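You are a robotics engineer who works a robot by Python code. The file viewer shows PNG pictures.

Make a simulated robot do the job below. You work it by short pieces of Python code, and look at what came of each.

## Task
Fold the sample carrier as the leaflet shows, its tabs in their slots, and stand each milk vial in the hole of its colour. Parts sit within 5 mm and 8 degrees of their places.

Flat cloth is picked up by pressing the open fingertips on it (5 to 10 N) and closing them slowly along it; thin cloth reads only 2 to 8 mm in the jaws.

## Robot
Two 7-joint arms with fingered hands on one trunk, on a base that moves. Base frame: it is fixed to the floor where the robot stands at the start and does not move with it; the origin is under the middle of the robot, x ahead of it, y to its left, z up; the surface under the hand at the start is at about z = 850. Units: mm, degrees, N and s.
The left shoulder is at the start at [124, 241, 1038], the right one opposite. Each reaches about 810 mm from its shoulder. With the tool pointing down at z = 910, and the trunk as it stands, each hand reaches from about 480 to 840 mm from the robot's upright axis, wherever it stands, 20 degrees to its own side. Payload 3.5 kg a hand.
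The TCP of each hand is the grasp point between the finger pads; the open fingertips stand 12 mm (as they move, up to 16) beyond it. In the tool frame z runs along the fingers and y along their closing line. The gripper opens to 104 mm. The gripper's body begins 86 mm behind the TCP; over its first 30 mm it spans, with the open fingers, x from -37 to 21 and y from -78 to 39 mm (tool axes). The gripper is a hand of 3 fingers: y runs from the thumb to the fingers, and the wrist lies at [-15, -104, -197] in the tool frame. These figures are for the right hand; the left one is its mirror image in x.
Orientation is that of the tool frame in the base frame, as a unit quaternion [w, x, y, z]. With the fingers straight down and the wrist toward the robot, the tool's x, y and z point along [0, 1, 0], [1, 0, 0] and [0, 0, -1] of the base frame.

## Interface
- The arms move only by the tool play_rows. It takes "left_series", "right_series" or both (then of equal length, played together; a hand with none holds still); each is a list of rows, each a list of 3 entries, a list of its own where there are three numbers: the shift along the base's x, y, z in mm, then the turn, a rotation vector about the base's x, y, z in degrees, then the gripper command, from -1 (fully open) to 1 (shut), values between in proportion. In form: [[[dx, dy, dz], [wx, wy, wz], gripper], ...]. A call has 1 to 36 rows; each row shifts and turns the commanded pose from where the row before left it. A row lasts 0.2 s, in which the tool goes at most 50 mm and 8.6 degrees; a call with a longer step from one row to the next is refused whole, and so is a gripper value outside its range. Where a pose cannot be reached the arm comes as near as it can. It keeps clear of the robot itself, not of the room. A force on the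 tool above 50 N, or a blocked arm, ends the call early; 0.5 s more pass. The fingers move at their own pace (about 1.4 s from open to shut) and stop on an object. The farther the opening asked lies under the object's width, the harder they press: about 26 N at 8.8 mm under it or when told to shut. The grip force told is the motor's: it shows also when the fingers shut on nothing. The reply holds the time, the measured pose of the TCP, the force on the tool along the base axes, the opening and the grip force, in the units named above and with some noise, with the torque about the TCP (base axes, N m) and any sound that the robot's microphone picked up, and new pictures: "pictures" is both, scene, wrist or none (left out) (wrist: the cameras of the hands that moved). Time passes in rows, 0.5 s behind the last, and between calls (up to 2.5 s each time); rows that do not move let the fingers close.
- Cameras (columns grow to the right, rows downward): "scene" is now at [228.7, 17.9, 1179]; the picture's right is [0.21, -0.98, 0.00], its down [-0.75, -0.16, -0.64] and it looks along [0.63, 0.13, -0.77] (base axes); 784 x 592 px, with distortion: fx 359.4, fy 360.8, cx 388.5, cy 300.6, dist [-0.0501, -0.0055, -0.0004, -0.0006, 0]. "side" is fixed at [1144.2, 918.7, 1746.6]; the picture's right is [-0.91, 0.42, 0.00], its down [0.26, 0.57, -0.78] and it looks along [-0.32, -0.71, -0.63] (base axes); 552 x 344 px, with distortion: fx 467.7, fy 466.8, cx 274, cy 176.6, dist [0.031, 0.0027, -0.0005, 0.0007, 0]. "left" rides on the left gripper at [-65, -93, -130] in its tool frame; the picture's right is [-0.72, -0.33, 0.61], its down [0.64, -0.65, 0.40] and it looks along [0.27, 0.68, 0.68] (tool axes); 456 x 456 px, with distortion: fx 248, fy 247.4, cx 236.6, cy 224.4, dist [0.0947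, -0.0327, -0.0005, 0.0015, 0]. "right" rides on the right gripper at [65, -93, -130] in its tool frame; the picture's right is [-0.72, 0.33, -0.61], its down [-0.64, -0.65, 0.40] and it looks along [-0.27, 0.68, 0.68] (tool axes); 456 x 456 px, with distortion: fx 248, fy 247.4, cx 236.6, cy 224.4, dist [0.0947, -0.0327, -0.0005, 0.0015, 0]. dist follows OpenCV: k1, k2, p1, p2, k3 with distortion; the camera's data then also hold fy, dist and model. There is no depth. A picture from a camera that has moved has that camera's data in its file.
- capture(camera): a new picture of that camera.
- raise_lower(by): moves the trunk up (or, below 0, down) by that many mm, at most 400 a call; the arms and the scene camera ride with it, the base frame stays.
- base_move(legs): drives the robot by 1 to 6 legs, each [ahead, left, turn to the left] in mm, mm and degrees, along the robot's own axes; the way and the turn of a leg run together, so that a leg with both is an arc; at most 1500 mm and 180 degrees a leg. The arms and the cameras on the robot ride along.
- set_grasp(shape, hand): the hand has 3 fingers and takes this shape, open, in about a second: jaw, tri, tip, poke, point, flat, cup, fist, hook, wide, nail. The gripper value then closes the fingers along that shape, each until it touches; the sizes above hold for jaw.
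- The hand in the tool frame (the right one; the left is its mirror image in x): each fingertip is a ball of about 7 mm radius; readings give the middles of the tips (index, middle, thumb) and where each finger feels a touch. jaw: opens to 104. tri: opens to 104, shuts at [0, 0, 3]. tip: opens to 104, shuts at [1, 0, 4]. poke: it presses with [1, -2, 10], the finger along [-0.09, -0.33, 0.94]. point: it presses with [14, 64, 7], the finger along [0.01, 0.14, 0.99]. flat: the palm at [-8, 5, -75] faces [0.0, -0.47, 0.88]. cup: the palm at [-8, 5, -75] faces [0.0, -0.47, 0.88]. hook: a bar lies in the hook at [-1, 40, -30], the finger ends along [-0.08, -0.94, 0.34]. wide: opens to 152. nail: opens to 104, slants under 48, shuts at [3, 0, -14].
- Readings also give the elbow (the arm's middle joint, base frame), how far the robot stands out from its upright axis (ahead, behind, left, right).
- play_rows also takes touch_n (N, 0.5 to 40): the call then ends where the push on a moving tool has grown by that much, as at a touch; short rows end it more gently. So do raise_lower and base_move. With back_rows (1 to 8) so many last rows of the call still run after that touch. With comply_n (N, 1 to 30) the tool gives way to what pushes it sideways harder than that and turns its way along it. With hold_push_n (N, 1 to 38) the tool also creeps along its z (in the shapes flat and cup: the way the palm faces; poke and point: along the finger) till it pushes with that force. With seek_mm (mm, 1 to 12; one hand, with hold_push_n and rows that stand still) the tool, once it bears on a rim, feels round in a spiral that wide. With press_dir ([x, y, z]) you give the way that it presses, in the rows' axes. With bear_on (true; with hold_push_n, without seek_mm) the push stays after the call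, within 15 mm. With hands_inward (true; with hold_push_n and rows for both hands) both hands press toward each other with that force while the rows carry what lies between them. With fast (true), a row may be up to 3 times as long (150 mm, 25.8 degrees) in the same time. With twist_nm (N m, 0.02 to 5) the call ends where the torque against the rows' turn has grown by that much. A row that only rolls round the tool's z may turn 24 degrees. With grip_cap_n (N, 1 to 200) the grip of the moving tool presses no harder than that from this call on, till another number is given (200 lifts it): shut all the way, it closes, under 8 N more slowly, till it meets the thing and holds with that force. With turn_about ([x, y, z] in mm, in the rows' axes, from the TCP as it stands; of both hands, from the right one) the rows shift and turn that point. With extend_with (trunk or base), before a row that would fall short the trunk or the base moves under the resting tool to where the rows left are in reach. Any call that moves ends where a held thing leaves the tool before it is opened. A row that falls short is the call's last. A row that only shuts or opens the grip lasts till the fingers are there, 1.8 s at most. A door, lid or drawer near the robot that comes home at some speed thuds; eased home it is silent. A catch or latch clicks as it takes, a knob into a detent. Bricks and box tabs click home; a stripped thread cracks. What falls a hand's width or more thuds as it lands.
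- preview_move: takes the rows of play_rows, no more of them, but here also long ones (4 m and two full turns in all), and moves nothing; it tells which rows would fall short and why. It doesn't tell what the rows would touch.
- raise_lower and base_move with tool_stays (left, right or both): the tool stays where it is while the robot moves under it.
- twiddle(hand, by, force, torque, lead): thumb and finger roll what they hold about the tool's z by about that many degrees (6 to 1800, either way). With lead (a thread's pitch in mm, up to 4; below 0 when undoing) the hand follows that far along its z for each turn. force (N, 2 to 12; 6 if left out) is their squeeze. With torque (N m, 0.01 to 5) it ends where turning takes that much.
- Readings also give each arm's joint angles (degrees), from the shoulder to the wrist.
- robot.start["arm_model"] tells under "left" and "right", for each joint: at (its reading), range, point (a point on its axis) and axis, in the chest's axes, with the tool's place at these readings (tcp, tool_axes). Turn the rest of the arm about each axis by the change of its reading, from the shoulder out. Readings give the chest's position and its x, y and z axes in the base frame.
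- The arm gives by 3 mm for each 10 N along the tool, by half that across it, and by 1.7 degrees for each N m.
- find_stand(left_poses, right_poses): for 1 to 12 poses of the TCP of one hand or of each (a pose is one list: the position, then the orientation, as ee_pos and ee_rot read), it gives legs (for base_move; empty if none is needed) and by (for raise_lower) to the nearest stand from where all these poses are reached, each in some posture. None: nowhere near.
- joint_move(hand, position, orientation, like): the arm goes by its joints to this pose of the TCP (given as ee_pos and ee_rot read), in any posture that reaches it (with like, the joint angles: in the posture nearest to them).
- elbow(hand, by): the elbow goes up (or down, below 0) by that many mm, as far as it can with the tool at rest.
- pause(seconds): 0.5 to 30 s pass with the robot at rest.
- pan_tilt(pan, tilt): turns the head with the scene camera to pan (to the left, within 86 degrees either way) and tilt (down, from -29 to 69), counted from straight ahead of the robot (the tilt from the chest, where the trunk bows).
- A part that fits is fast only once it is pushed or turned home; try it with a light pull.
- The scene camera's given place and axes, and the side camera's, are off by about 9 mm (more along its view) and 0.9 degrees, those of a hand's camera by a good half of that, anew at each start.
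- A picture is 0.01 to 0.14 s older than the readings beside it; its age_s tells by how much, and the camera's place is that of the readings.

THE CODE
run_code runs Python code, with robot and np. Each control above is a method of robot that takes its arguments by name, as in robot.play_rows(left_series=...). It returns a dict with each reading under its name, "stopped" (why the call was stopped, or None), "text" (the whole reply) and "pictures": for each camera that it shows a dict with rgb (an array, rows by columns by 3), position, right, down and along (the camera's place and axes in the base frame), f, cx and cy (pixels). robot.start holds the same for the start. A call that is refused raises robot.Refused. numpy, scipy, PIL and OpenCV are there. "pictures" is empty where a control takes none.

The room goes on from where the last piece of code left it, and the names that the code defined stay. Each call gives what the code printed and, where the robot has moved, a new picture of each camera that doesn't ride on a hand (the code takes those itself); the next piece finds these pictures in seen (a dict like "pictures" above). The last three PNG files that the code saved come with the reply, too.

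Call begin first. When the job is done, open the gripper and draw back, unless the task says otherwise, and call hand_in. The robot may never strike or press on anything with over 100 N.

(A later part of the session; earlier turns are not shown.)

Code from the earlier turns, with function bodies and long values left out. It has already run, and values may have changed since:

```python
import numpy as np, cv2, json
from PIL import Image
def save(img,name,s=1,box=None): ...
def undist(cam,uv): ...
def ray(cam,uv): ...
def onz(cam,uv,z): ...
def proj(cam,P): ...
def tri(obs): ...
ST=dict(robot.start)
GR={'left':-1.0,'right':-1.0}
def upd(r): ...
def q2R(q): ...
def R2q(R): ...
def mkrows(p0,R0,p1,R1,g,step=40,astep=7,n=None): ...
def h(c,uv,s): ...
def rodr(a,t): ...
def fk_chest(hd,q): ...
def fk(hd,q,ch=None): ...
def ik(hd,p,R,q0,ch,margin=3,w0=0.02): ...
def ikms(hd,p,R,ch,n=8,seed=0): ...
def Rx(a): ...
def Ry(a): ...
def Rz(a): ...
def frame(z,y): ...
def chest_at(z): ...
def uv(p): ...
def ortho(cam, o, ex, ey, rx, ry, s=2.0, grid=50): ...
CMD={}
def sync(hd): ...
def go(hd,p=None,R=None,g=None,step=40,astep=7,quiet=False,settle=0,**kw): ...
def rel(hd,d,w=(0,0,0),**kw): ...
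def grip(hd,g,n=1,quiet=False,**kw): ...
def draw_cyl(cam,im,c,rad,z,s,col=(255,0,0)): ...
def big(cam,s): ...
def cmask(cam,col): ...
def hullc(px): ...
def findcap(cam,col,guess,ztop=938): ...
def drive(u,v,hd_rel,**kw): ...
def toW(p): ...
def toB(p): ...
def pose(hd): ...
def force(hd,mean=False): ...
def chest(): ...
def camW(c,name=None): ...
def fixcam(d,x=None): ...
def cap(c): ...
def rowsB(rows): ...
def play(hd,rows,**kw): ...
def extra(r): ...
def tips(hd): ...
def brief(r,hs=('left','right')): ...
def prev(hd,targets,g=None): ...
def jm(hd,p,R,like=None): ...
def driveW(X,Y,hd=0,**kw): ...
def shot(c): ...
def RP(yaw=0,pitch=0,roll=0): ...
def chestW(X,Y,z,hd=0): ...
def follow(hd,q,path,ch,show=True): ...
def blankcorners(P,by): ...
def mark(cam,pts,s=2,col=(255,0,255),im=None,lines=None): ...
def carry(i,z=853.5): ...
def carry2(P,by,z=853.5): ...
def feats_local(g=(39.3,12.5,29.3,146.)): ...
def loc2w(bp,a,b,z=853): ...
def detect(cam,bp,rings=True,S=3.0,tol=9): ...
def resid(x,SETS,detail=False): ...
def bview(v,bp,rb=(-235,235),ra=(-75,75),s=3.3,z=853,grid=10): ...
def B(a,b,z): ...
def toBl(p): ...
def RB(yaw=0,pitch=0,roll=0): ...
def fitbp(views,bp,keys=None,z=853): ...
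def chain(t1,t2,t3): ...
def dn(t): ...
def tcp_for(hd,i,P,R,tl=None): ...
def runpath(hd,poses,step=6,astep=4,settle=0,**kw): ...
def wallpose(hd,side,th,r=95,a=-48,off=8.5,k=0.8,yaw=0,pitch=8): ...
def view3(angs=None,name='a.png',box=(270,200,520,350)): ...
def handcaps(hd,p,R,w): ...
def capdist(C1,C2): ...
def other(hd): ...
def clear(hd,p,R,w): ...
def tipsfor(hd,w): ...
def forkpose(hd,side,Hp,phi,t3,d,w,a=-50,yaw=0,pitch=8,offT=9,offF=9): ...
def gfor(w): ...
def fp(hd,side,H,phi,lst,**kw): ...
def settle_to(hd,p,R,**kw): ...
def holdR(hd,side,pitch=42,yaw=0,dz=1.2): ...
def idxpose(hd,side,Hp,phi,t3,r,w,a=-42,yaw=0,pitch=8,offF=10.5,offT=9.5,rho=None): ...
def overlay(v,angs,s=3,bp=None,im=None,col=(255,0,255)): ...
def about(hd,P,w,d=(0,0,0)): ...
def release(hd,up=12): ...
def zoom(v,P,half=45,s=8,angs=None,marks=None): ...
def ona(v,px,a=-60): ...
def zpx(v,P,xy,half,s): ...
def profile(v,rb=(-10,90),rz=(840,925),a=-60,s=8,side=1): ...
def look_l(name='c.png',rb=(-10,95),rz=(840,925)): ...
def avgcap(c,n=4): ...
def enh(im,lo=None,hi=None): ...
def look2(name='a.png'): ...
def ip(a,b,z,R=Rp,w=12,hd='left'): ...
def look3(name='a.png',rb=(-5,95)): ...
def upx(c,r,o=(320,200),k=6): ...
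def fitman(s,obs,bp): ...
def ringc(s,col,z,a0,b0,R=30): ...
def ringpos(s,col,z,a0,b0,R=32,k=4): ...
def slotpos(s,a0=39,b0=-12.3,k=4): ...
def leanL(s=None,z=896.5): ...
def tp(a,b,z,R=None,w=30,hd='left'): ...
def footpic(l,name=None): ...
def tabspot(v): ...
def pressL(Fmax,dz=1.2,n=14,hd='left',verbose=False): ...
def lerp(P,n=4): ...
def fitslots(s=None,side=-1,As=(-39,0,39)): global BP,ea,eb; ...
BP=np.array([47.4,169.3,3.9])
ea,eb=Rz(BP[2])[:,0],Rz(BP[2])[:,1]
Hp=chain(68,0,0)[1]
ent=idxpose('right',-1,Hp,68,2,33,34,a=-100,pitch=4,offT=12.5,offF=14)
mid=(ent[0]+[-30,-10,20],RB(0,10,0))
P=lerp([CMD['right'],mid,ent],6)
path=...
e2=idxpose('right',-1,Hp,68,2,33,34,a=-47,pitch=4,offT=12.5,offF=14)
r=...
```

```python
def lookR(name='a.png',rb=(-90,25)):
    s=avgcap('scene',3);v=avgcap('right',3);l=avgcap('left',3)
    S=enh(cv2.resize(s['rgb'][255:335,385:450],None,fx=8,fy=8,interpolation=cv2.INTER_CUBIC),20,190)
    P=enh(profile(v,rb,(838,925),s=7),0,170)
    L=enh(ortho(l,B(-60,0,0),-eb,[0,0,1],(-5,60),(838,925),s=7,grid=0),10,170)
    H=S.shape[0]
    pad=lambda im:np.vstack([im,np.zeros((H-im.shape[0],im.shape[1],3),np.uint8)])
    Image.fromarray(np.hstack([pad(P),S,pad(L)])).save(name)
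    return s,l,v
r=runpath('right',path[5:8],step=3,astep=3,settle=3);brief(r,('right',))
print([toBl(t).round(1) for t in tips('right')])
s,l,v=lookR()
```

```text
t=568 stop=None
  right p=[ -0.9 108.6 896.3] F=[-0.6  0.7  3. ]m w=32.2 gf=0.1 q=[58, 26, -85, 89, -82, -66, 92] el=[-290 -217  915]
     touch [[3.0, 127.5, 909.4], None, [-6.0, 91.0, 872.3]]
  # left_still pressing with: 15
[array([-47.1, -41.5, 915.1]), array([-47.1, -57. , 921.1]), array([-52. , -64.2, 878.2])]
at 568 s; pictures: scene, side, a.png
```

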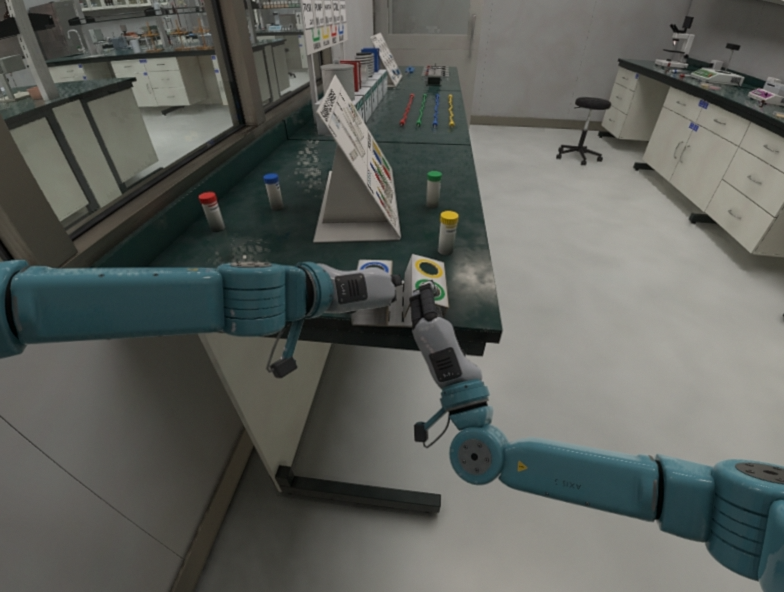

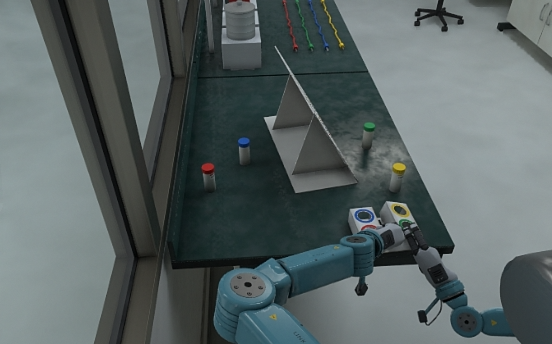

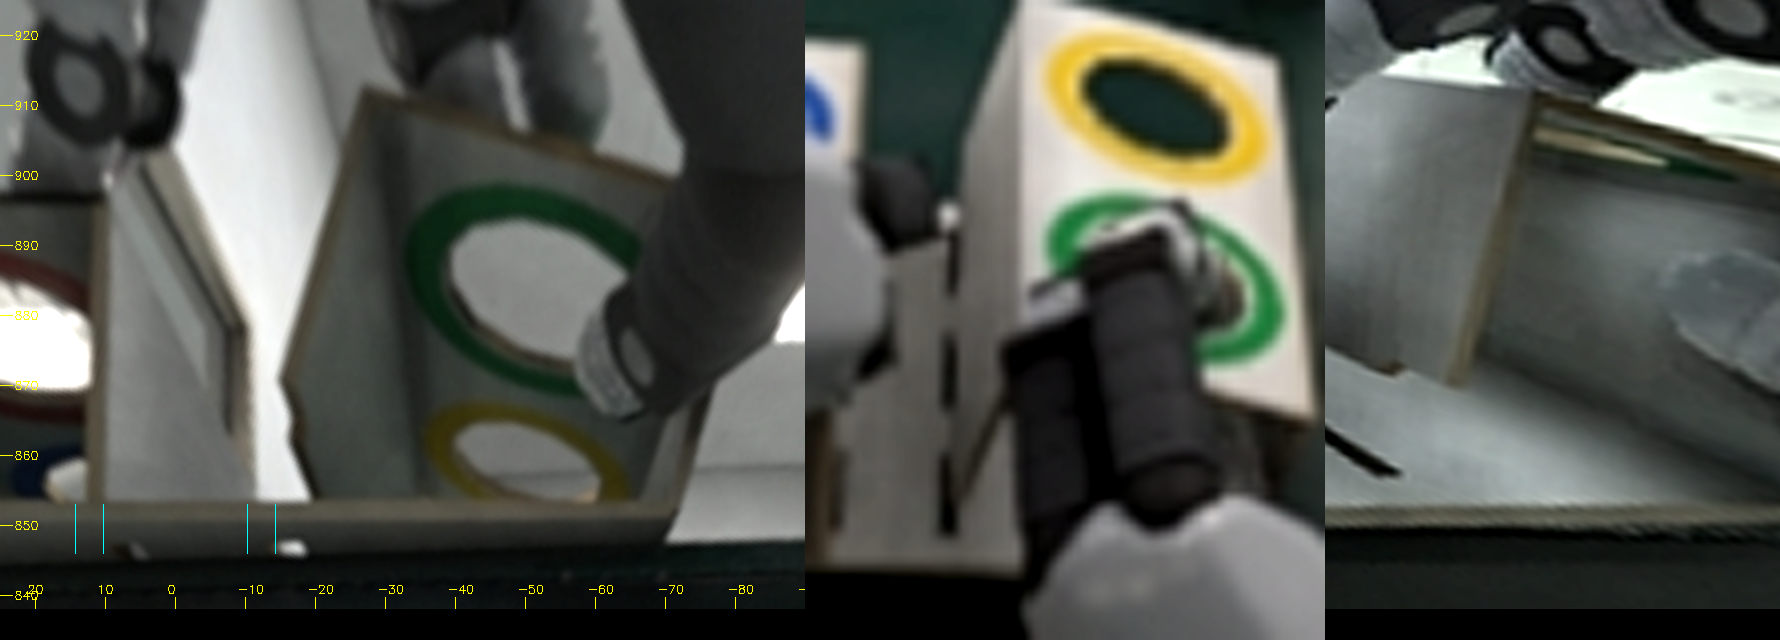

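```python
r=rel('right',3.0*eb+[0,0,-10.5],step=1.5,settle=3)
print([toBl(t).round(1) for t in tips('right')])
s,l,v=lookR()
```

```text
t=570 stop=None
  right p=[ -1.9 112.  886.2] F=[-0.1  1.4  3.7]m w=32.3 gf=0.2 q=[57, 25, -86, 87, -83, -67, 94] el=[-292 -207  909]
     touch [[2.2, 129.5, 899.4], None, [-6.2, 94.4, 862.3]]
  # left_still pressing with: 15
[array([-47.5, -36.4, 904.7]), array([-48. , -53.5, 911.1]), array([-52.2, -62.1, 867.8])]
at 570 s; pictures: scene, side, a.png
```

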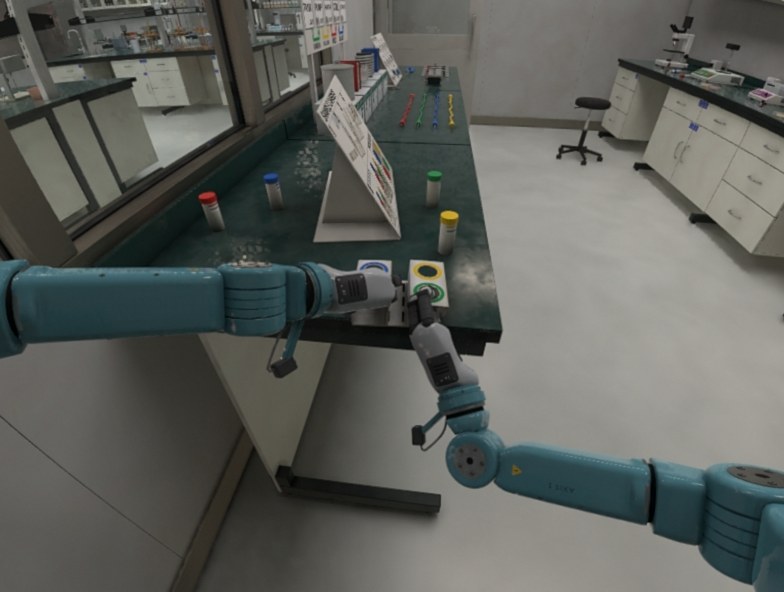

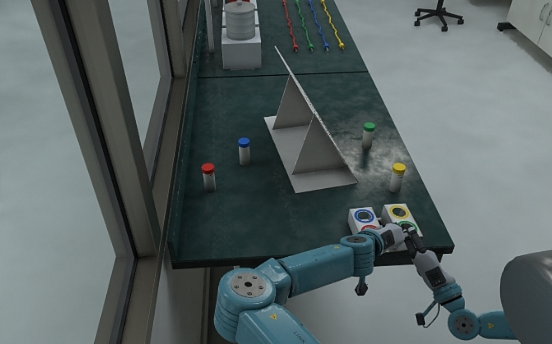

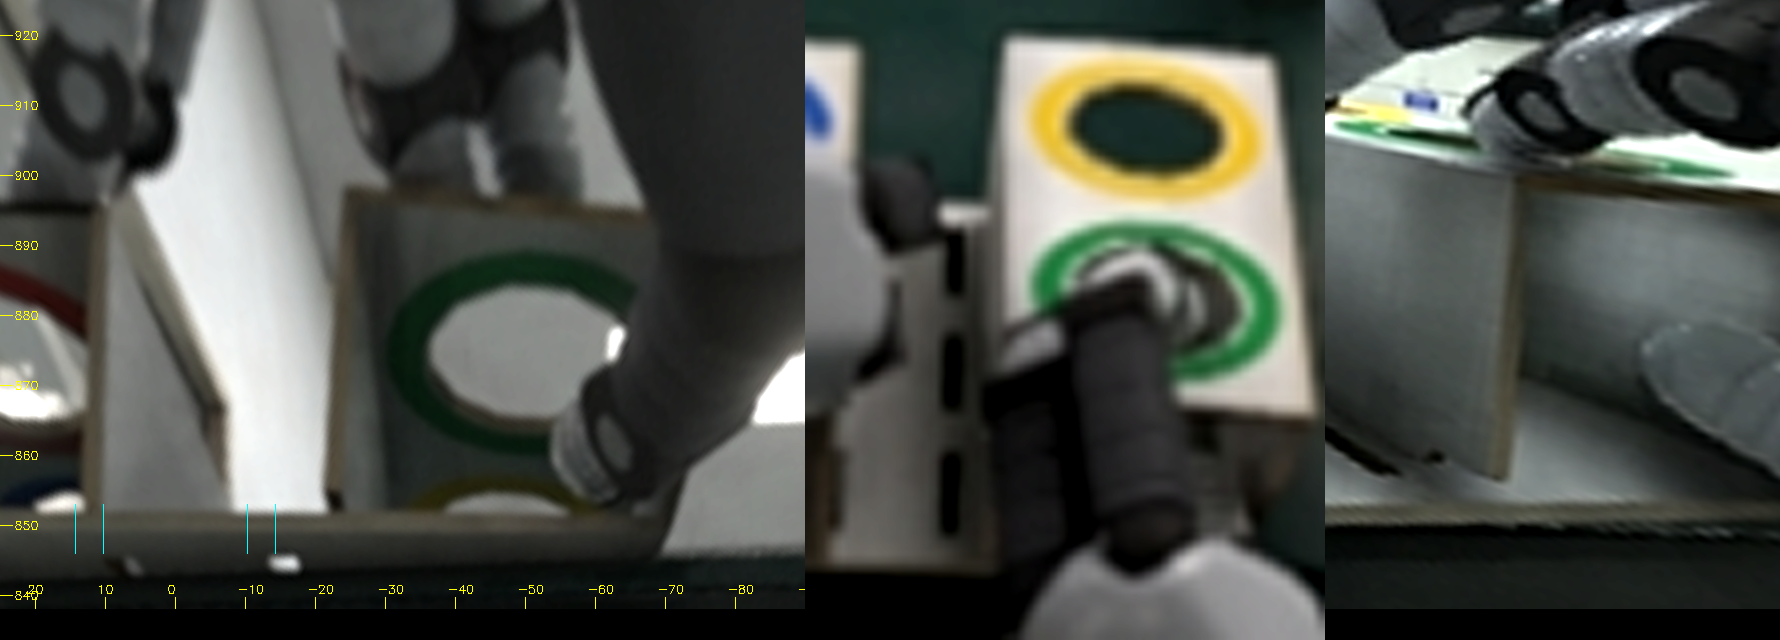

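```python
r=grip('right',GR['right'],n=36,quiet=True);r=grip('right',GR['right'],n=30)
R1=RB(5,2,0)
pp=B(-52,-42,897)
print(clear('right',pp,R1,28),clear('right',B(-52,-29,897),R1,0))
r=runpath('right',[(CMD['right'][0]+2*eb+[0,0,4],CMD['right'][1]),(pp,R1)],step=2,astep=3,settle=3);brief(r,('right',))
print([toBl(t).round(1) for t in tips('right')])
s,l,v=lookR()
```

```text
t=584 stop=None
  right p=[ -1.7 111.8 885.9] F=[0.3 0.9 3.3]m w=32.4 gf=0.0 q=[57, 25, -86, 87, -83, -67, 94] el=[-292 -207  909]
     touch [[2.4, 128.6, 899.4], None, [-6.1, 95.0, 861.9]]
  # left_still pressing with: 15
(20.7, 4, 4) (8.4, 4, 4)
t=588 stop=None
  right p=[ -1.8 124.1 895.5] F=[-0.1 -0.6  0.4]m w=33.6 gf=0.0 q=[54, 16, -82, 78, -86, -78, 119] el=[-300 -166  896]
     touch [[1.7, 132.6, 912.9], None, None]
  # left_still pressing with: 15
[array([-47.4, -35.7, 919. ]), array([-46.2, -52.3, 919.2]), array([-50. , -41.6, 868.5])]
at 588 s; pictures: scene, side, a.png
```

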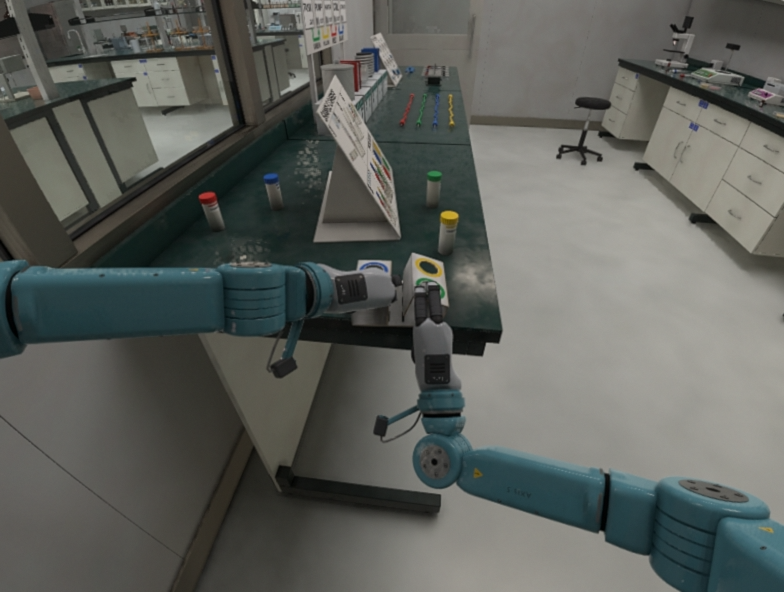

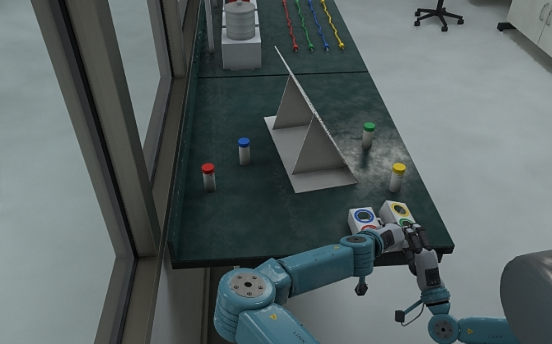

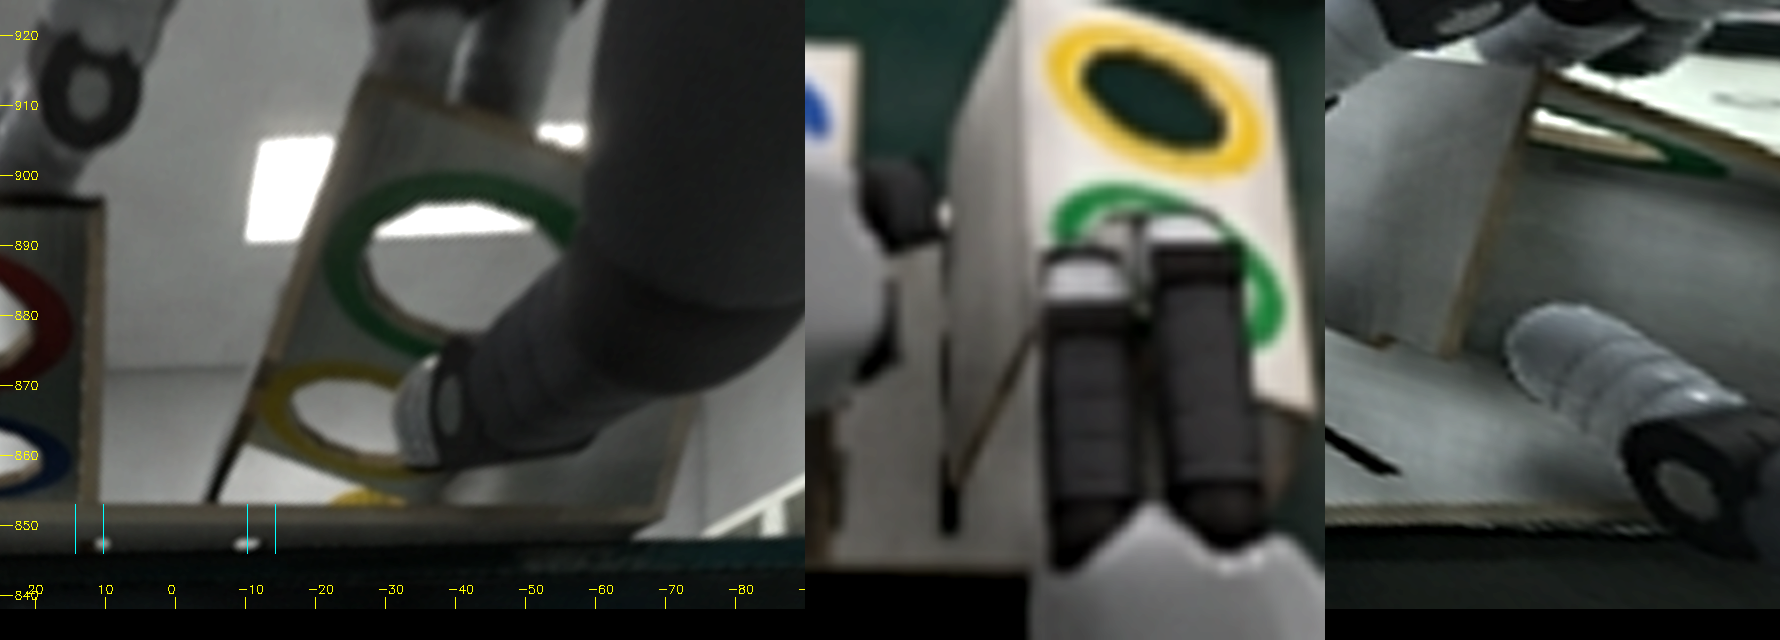

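```python
r=runpath('right',[(B(-52,-42,900),R1,gfor(24)),(B(-52,-42,902.5),R1,gfor(14))],step=1,settle=1)
r=grip('right',1,n=6,grip_cap_n=20)
print([toBl(t).round(1) for t in tips('right')])
s,l,v=lookR()
```

```text
t=592 stop=None
  right p=[ -2.4 124.5 901.6] F=[0.8 0.3 0.5]m w=2.6 gf=17.5 q=[54, 17, -82, 79, -86, -77, 118] el=[-300 -166  893]
     touch [[0.3, 132.3, 907.3], [3.5, 115.3, 903.2], [0.4, 123.7, 902.9]]
  # left_still pressing with: 15
[array([-50.3, -34.7, 911.1]), array([-47.3, -51.7, 908.8]), array([-51. , -40.5, 897.6])]
at 592 s; pictures: scene, side, a.png
```

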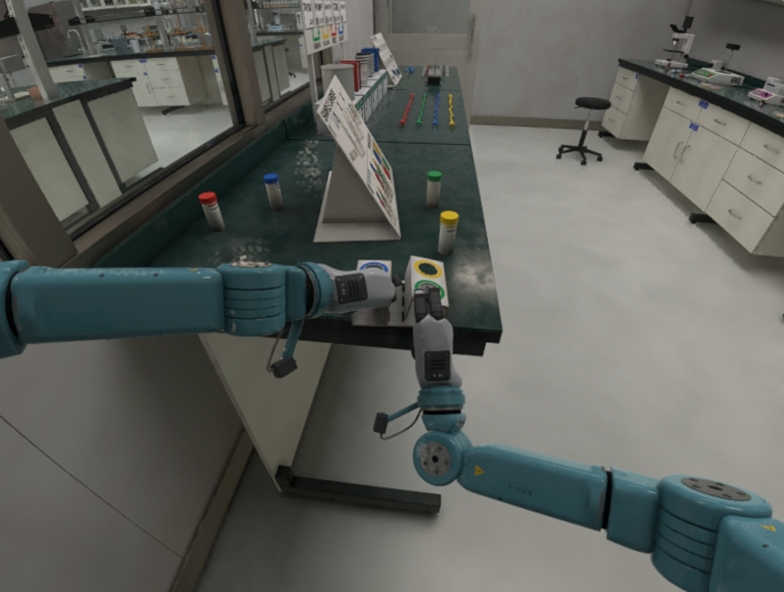

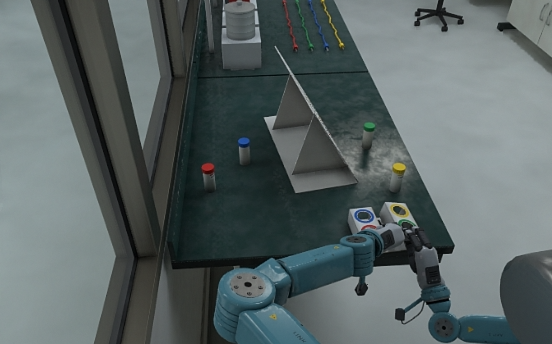

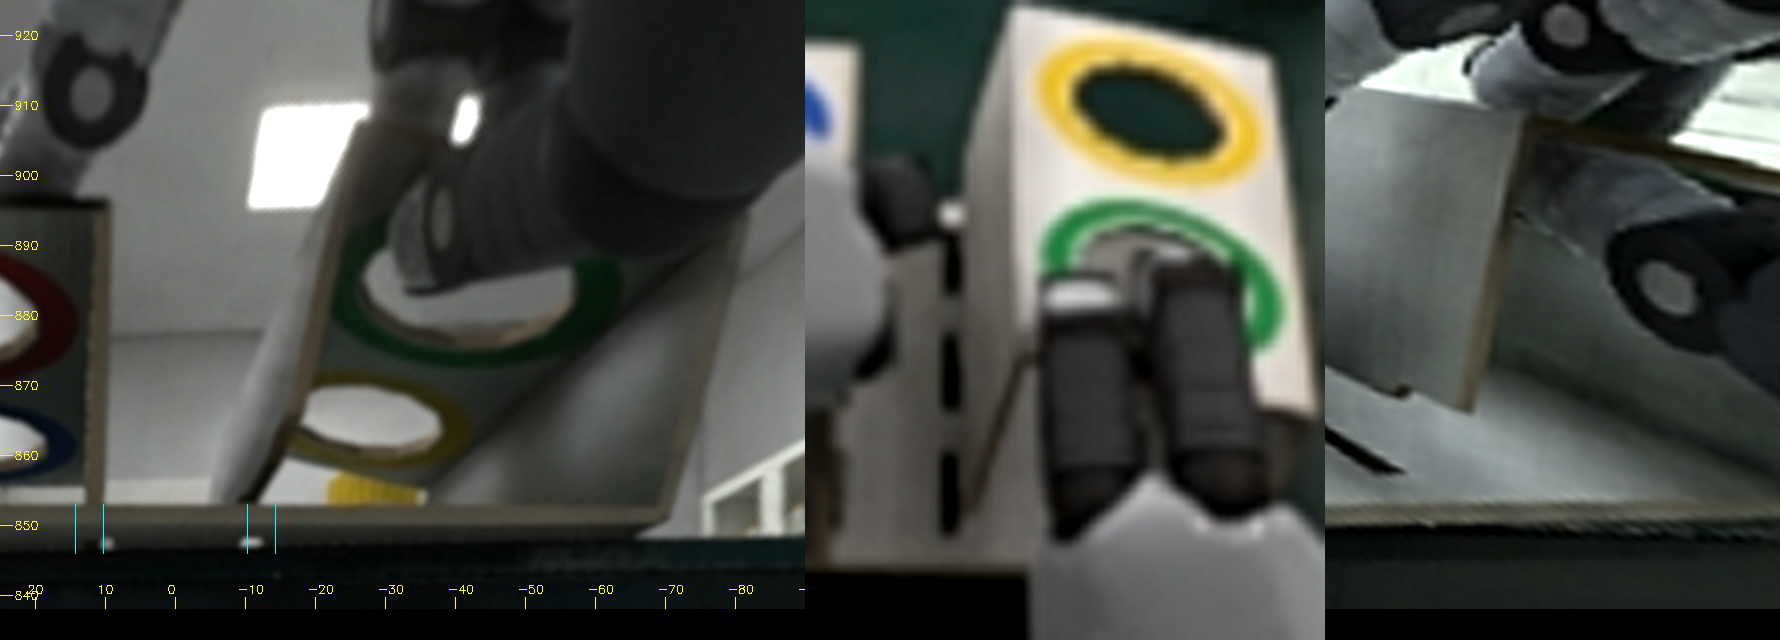

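```python
def lookR(name='a.png',rb=(-80,20)):
    s=avgcap('scene',3);v=avgcap('right',3);l=avgcap('left',3)
    S=enh(cv2.resize(s['rgb'][255:335,385:450],None,fx=8,fy=8,interpolation=cv2.INTER_CUBIC),20,190)
    P=enh(profile(v,rb,(838,915),s=7),0,170)
    L=enh(ortho(l,B(-60,0,0),-eb,[0,0,1],(-22,25),(842,890),s=12,grid=0),10,170)
    H=S.shape[0]
    pad=lambda im:np.vstack([im,np.zeros((H-im.shape[0],im.shape[1],3),np.uint8)])
    Image.fromarray(np.hstack([pad(P),S,pad(L)])).save(name)
    return s,l,v
r=runpath('right',[(B(-52,-30,901),R1),(B(-52,-30,899),R1)],step=1.5,settle=10);brief(r,('right',))
print(toBl(pose('right')[0]))
s,l,v=lookR()
```

```text
t=596 stop=None
  right p=[ -3.6 135.  897. ] F=[ 0.4 -1.9  1.6]m w=2.6 gf=19.6 q=[54, 14, -82, 76, -87, -78, 118] el=[-296 -156  892]
     touch [[-1.6, 139.5, 900.8], [2.5, 125.5, 899.8], [-2.5, 134.3, 898.8]]
  # left_still pressing with: 15
[-53.2 -30.7 897. ]
at 596 s; pictures: scene, side, a.png
```

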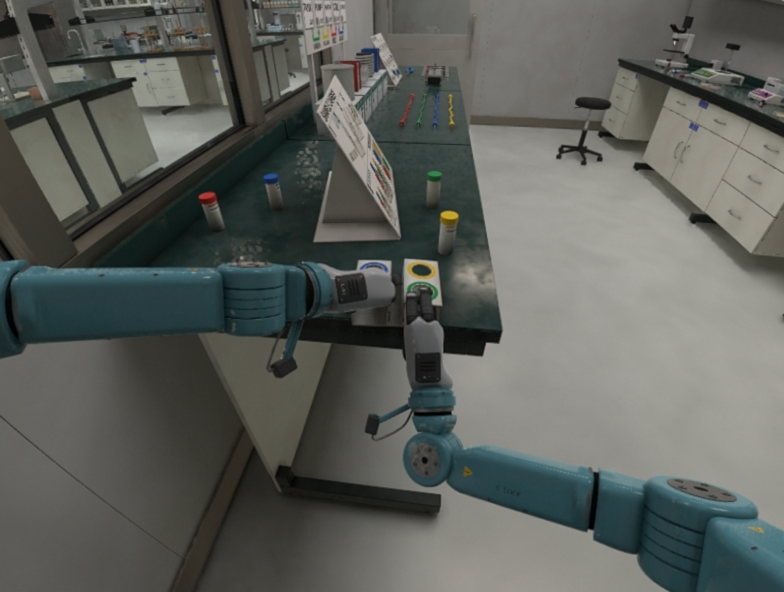

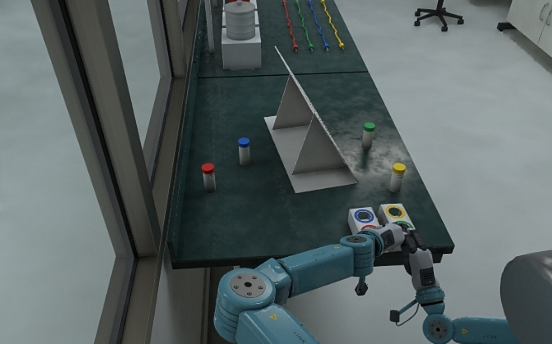

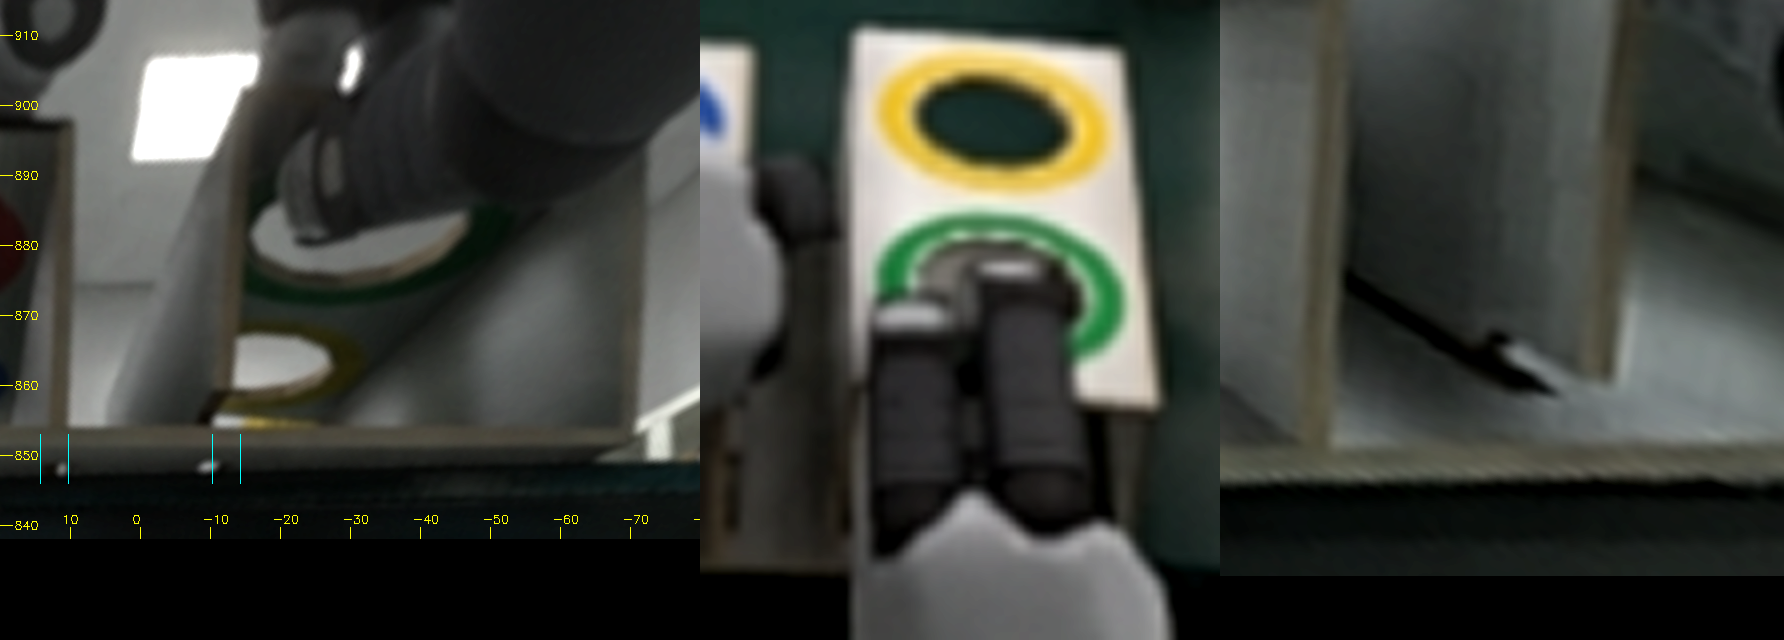

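```python
h_=pressL(7,hd='right',verbose=True)
s,l,v=lookR()
```

```text
[-52.9 -31.4 896.4] [ 0.1 -0.2  1.7] ['left_still pressing with: 15'] None
[-52.2 -30.7 896.5] [ 0.  -0.3  2.9] ['left_still pressing with: 15'] None
[-52.8 -30.8 894. ] [0.6 0.6 4. ] ['left_still pressing with: 15', 'heard: click, click, click'] None
[-52.9 -30.9 893.8] [0.8 1.1 5.6] ['left_still pressing with: 15'] None
[-52.  -29.3 894.8] [0.7 0.5 7.5] ['left_still pressing with: 15'] None
pressed [-52.  -29.3 894.8] [0.7 0.5 7.5] cmd [-52. -30. 893.] heard True
at 602 s; pictures: scene, side, a.png
```

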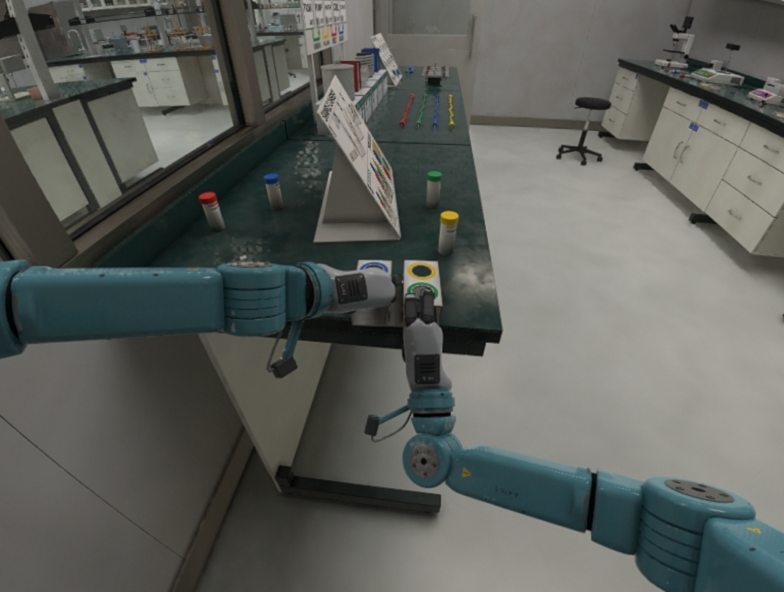

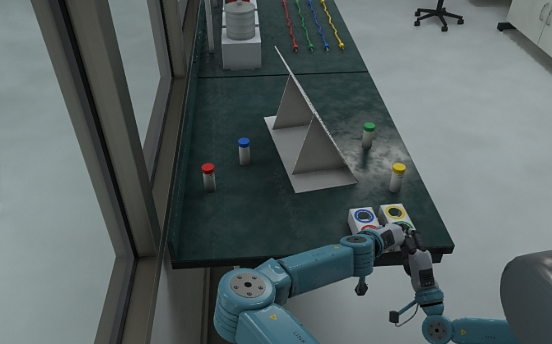

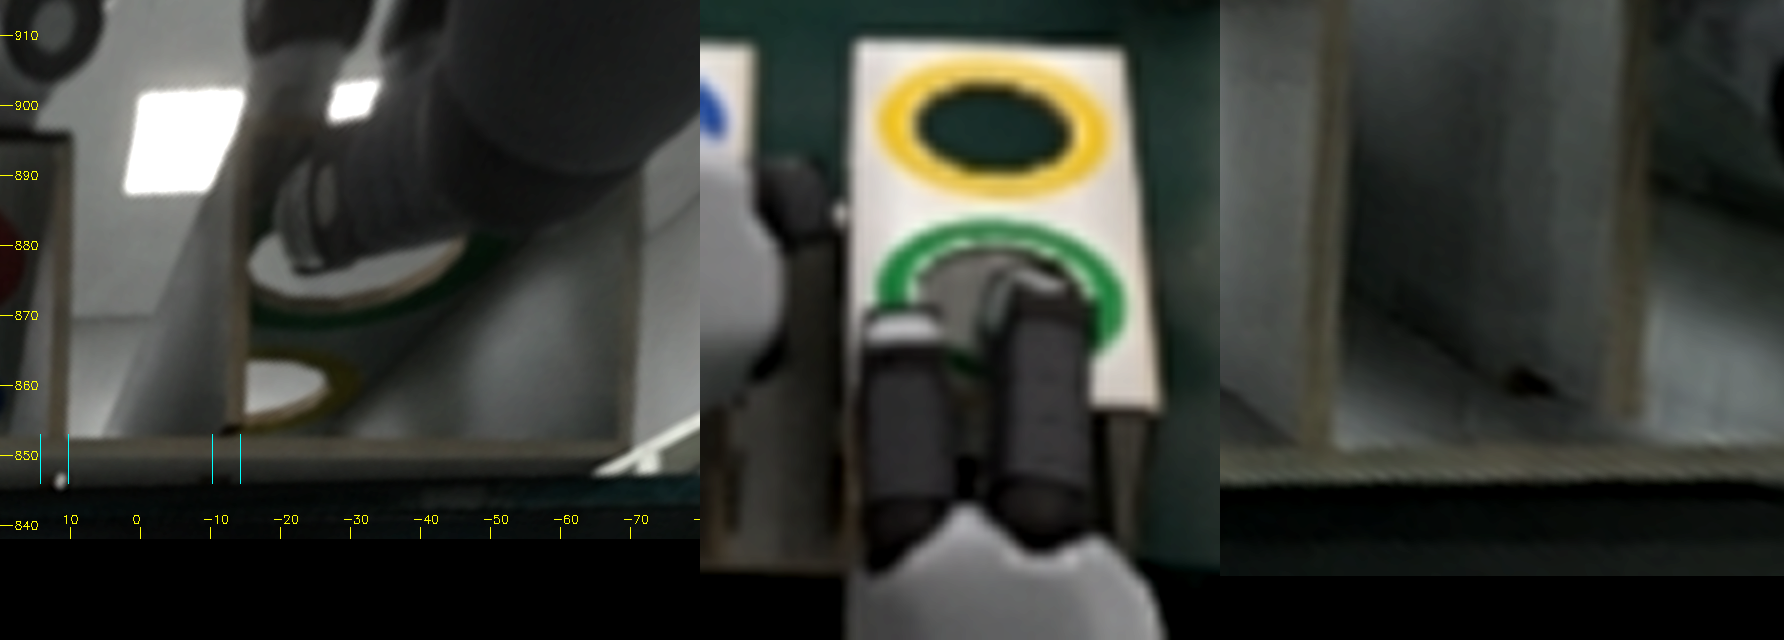

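```python
h_=pressL(11.5,dz=1.0,n=7,hd='right',verbose=True)
s,l,v=lookR()
```

```text
[-52.6 -29.6 893.7] [ 0.9 -0.6  8.2] ['left_still pressing with: 15'] None
[-53.2 -27.7 893.2] [1.2 3.3 8.9] ['left_still pressing with: 15'] None
[-53.3 -28.1 893. ] [ 1.4  4.4 11. ] ['left_still pressing with: 15'] None
[-53.1 -29.  892.7] [ 0.2 -1.1 11.7] ['left_still pressing with: 15'] None
pressed [-53.1 -29.  892.7] [ 0.2 -1.1 11.7] cmd [-52. -30. 889.] heard False
at 607 s; pictures: scene, side, a.png
```

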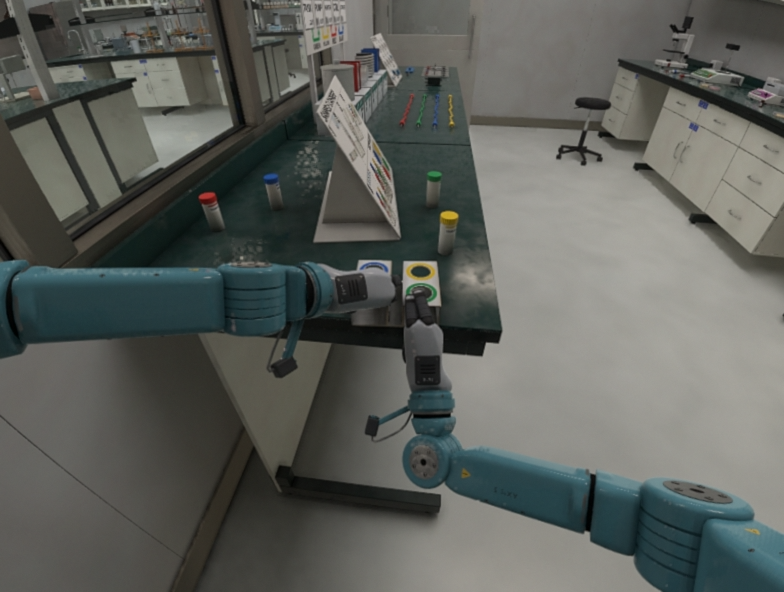

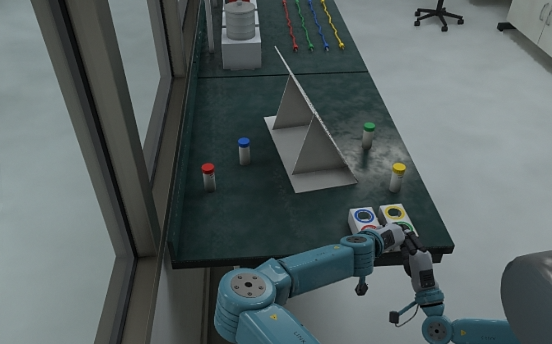

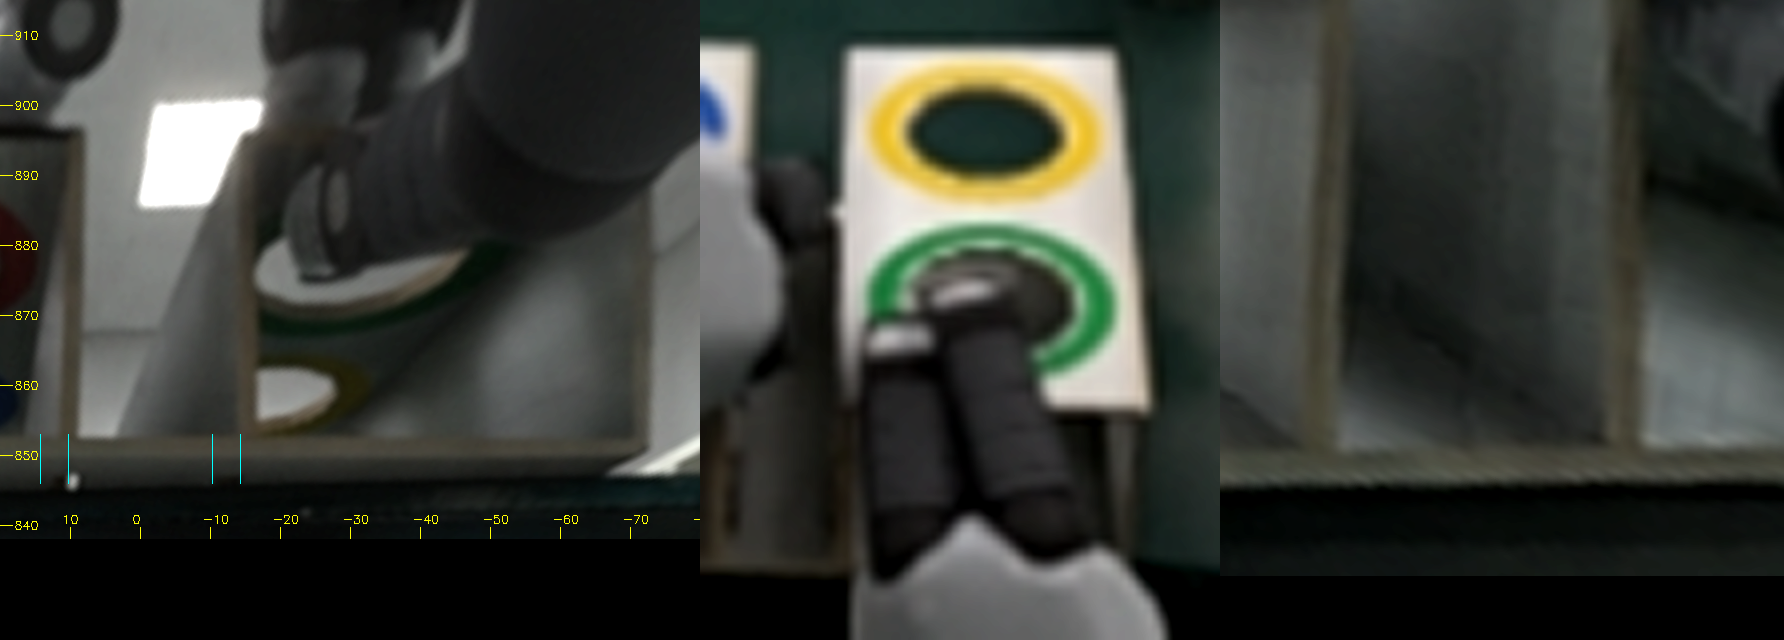

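```python
r=grip('right',gfor(22),n=4)
print([toBl(t).round(1) for t in tips('right')])
r=go('right',B(-52,-32,896),R1,step=2,settle=1,quiet=True)
r=go('right',B(-100,-36,897),R1,step=7,settle=2)
r=release('left',15)
pL=CMD['left'][0]
r=go('left',pL-60*ea+70*eb+[0,0,50],step=15,settle=2)
s=avgcap('scene',3);v=avgcap('right',3);l=avgcap('left',3)
Image.fromarray(enh(cv2.resize(s['rgb'][245:340,340:460],None,fx=8,fy=8,interpolation=cv2.INTER_CUBIC),10,200)).save('a.png')
Image.fromarray(np.vstack([enh(profile(c,(-85,85),(838,910),s=7),0,170) for c in(v,l)])).save('b.png')
print({k:ST[k] for k in ST if 'stands' in k or 'out' in k})
```

```text
t=610 stop=None
  right p=[ -2.7 136.2 893.1] F=[ 0.2 -0.   0.5]m w=21.0 gf=0.0 q=[54, 14, -82, 74, -88, -78, 120] el=[-301 -152  888]
  # left_still pressing with: 15
[array([-48.4, -23.4, 911.1]), array([-47. , -39.4, 910.8]), array([-49.5, -29.4, 873.2])]
t=613 stop=None
  right p=[-50.6 125.3 895.5] F=[-0.1 -0.3  0.2]m w=21.0 gf=0.1 q=[49, 18, -83, 86, -89, -81, 112] el=[-318 -178  879]
  # left_still pressing with: 15
t=616 stop=None
  left p=[-69.2 267.9 965. ] F=[-0.   0.1  0.1]m w=9.1 gf=0.1 q=[114, 51, -110, 121, 32, -26, 12] el=[-388  585 1146]
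{'stands out': [601.0, 240.0, 528.0, 371.0], "right joints allow a turn about the tool's z of": [100.0, -280.0], 'right hand out of reach, approached as far as the arm can': 'row 6 (row 6: joint 1, 6 at its end (1 is at the shoulder); short by 37.0 mm and 0.0 degrees)', "left joints allow a turn about the tool's z of": [20.0, -180.0], 'left hand out of reach, approached as far as the arm can': 'row 1'}
at 616 s; pictures: scene, side, a.png, b.png
```

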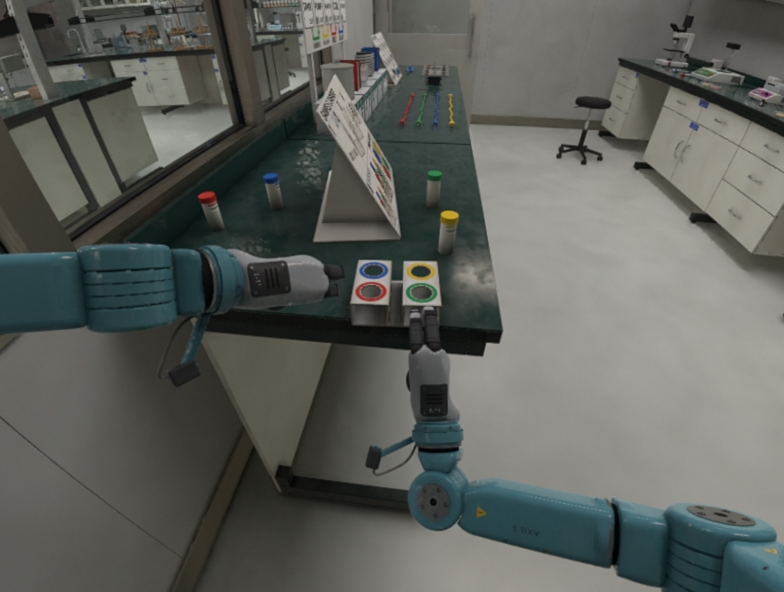

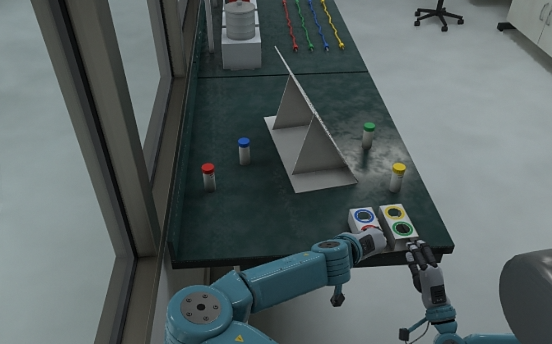

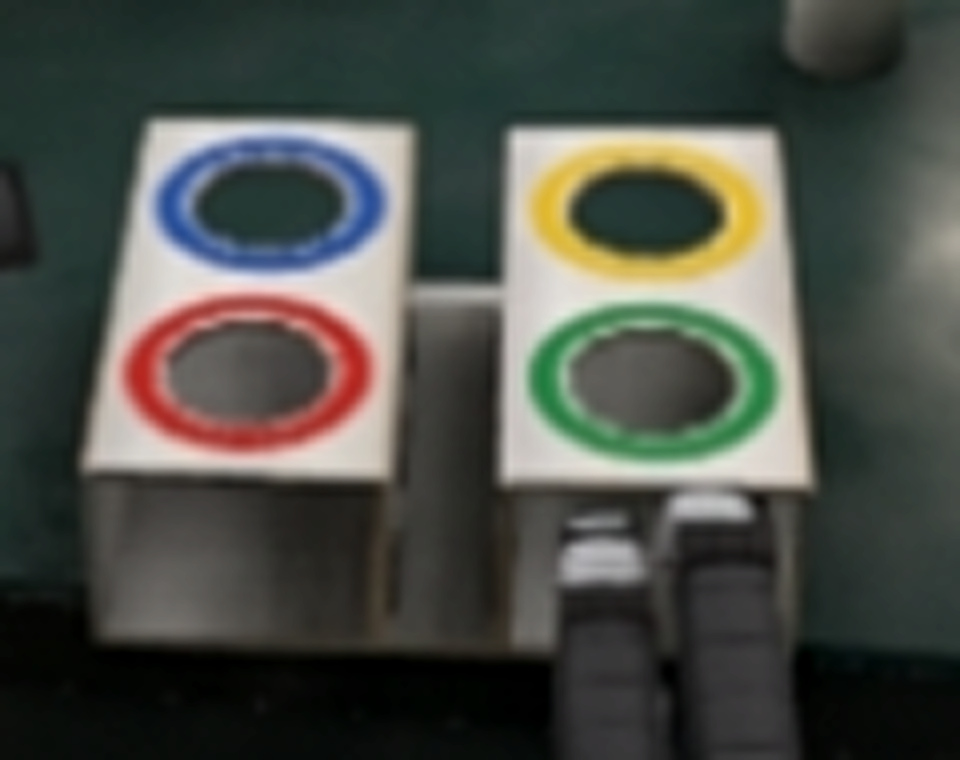

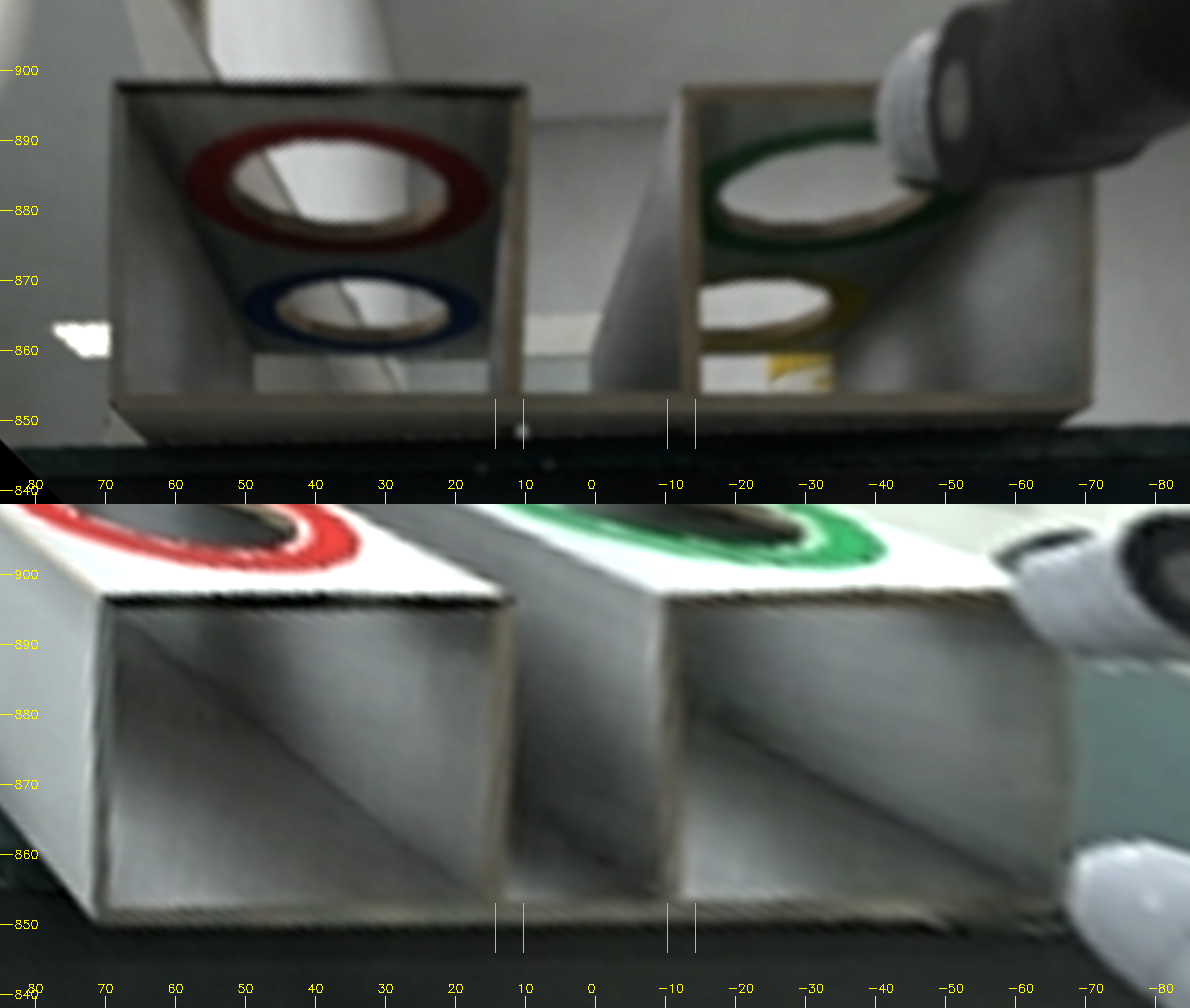

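```python
Rq=RB(0,35,0)
P=[(B(-105,-10,900),RB(2,20,0),gfor(6)),(B(-88,2.5,878),Rq)]
print([clear('right',p[0],p[1],6) for p in P],clear('right',B(-38,2.5,878),Rq,6))
prev('right',[p[:2] for p in P]+[(B(-38,2.5,878),Rq)])
r=runpath('right',P,step=12,settle=2);sync('right');r=settle_to('right',*P[-1][:2])
print([toBl(t).round(1) for t in tips('right')])
r=go('right',B(-39,2.5,878),Rq,step=3.5,settle=2,touch_n=4)
r=go('right',B(-75,2.5,885),Rq,step=8,settle=2)
s=avgcap('scene',3)
Image.fromarray(enh(cv2.resize(s['rgb'][205:340,320:480],None,fx=6,fy=6,interpolation=cv2.INTER_CUBIC),10,200)).save('a.png')
```

```text
[(67.3, 4, 4), (51.2, 7, 4)] (54.5, 7, 3)
every row is in reach
t=620 stop=None
  right p=[-40.2 166.  878. ] F=[-0.1 -0.3 -0. ]m w=6.8 gf=0.0 q=[48, 10, -71, 99, -52, -77, 79] el=[-318 -137  875]
[array([-78.9,   8.9, 884.2]), array([-79.1,  -9. , 884.3]), array([-91.7,   2.6, 867.4])]
t=624 stop=None
  right p=[  6.9 169.2 877. ] F=[0.2 0.1 0.3]m w=6.8 gf=0.0 q=[52, 8, -68, 90, -50, -70, 82] el=[-304 -125  887]
t=625 stop=None
  right p=[-27.  167.  883.6] F=[-0.1 -0.3  0.1]m w=6.8 gf=0.2 q=[50, 10, -69, 98, -50, -76, 79] el=[-312 -133  877]
at 625 s; pictures: scene, side, a.png
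```

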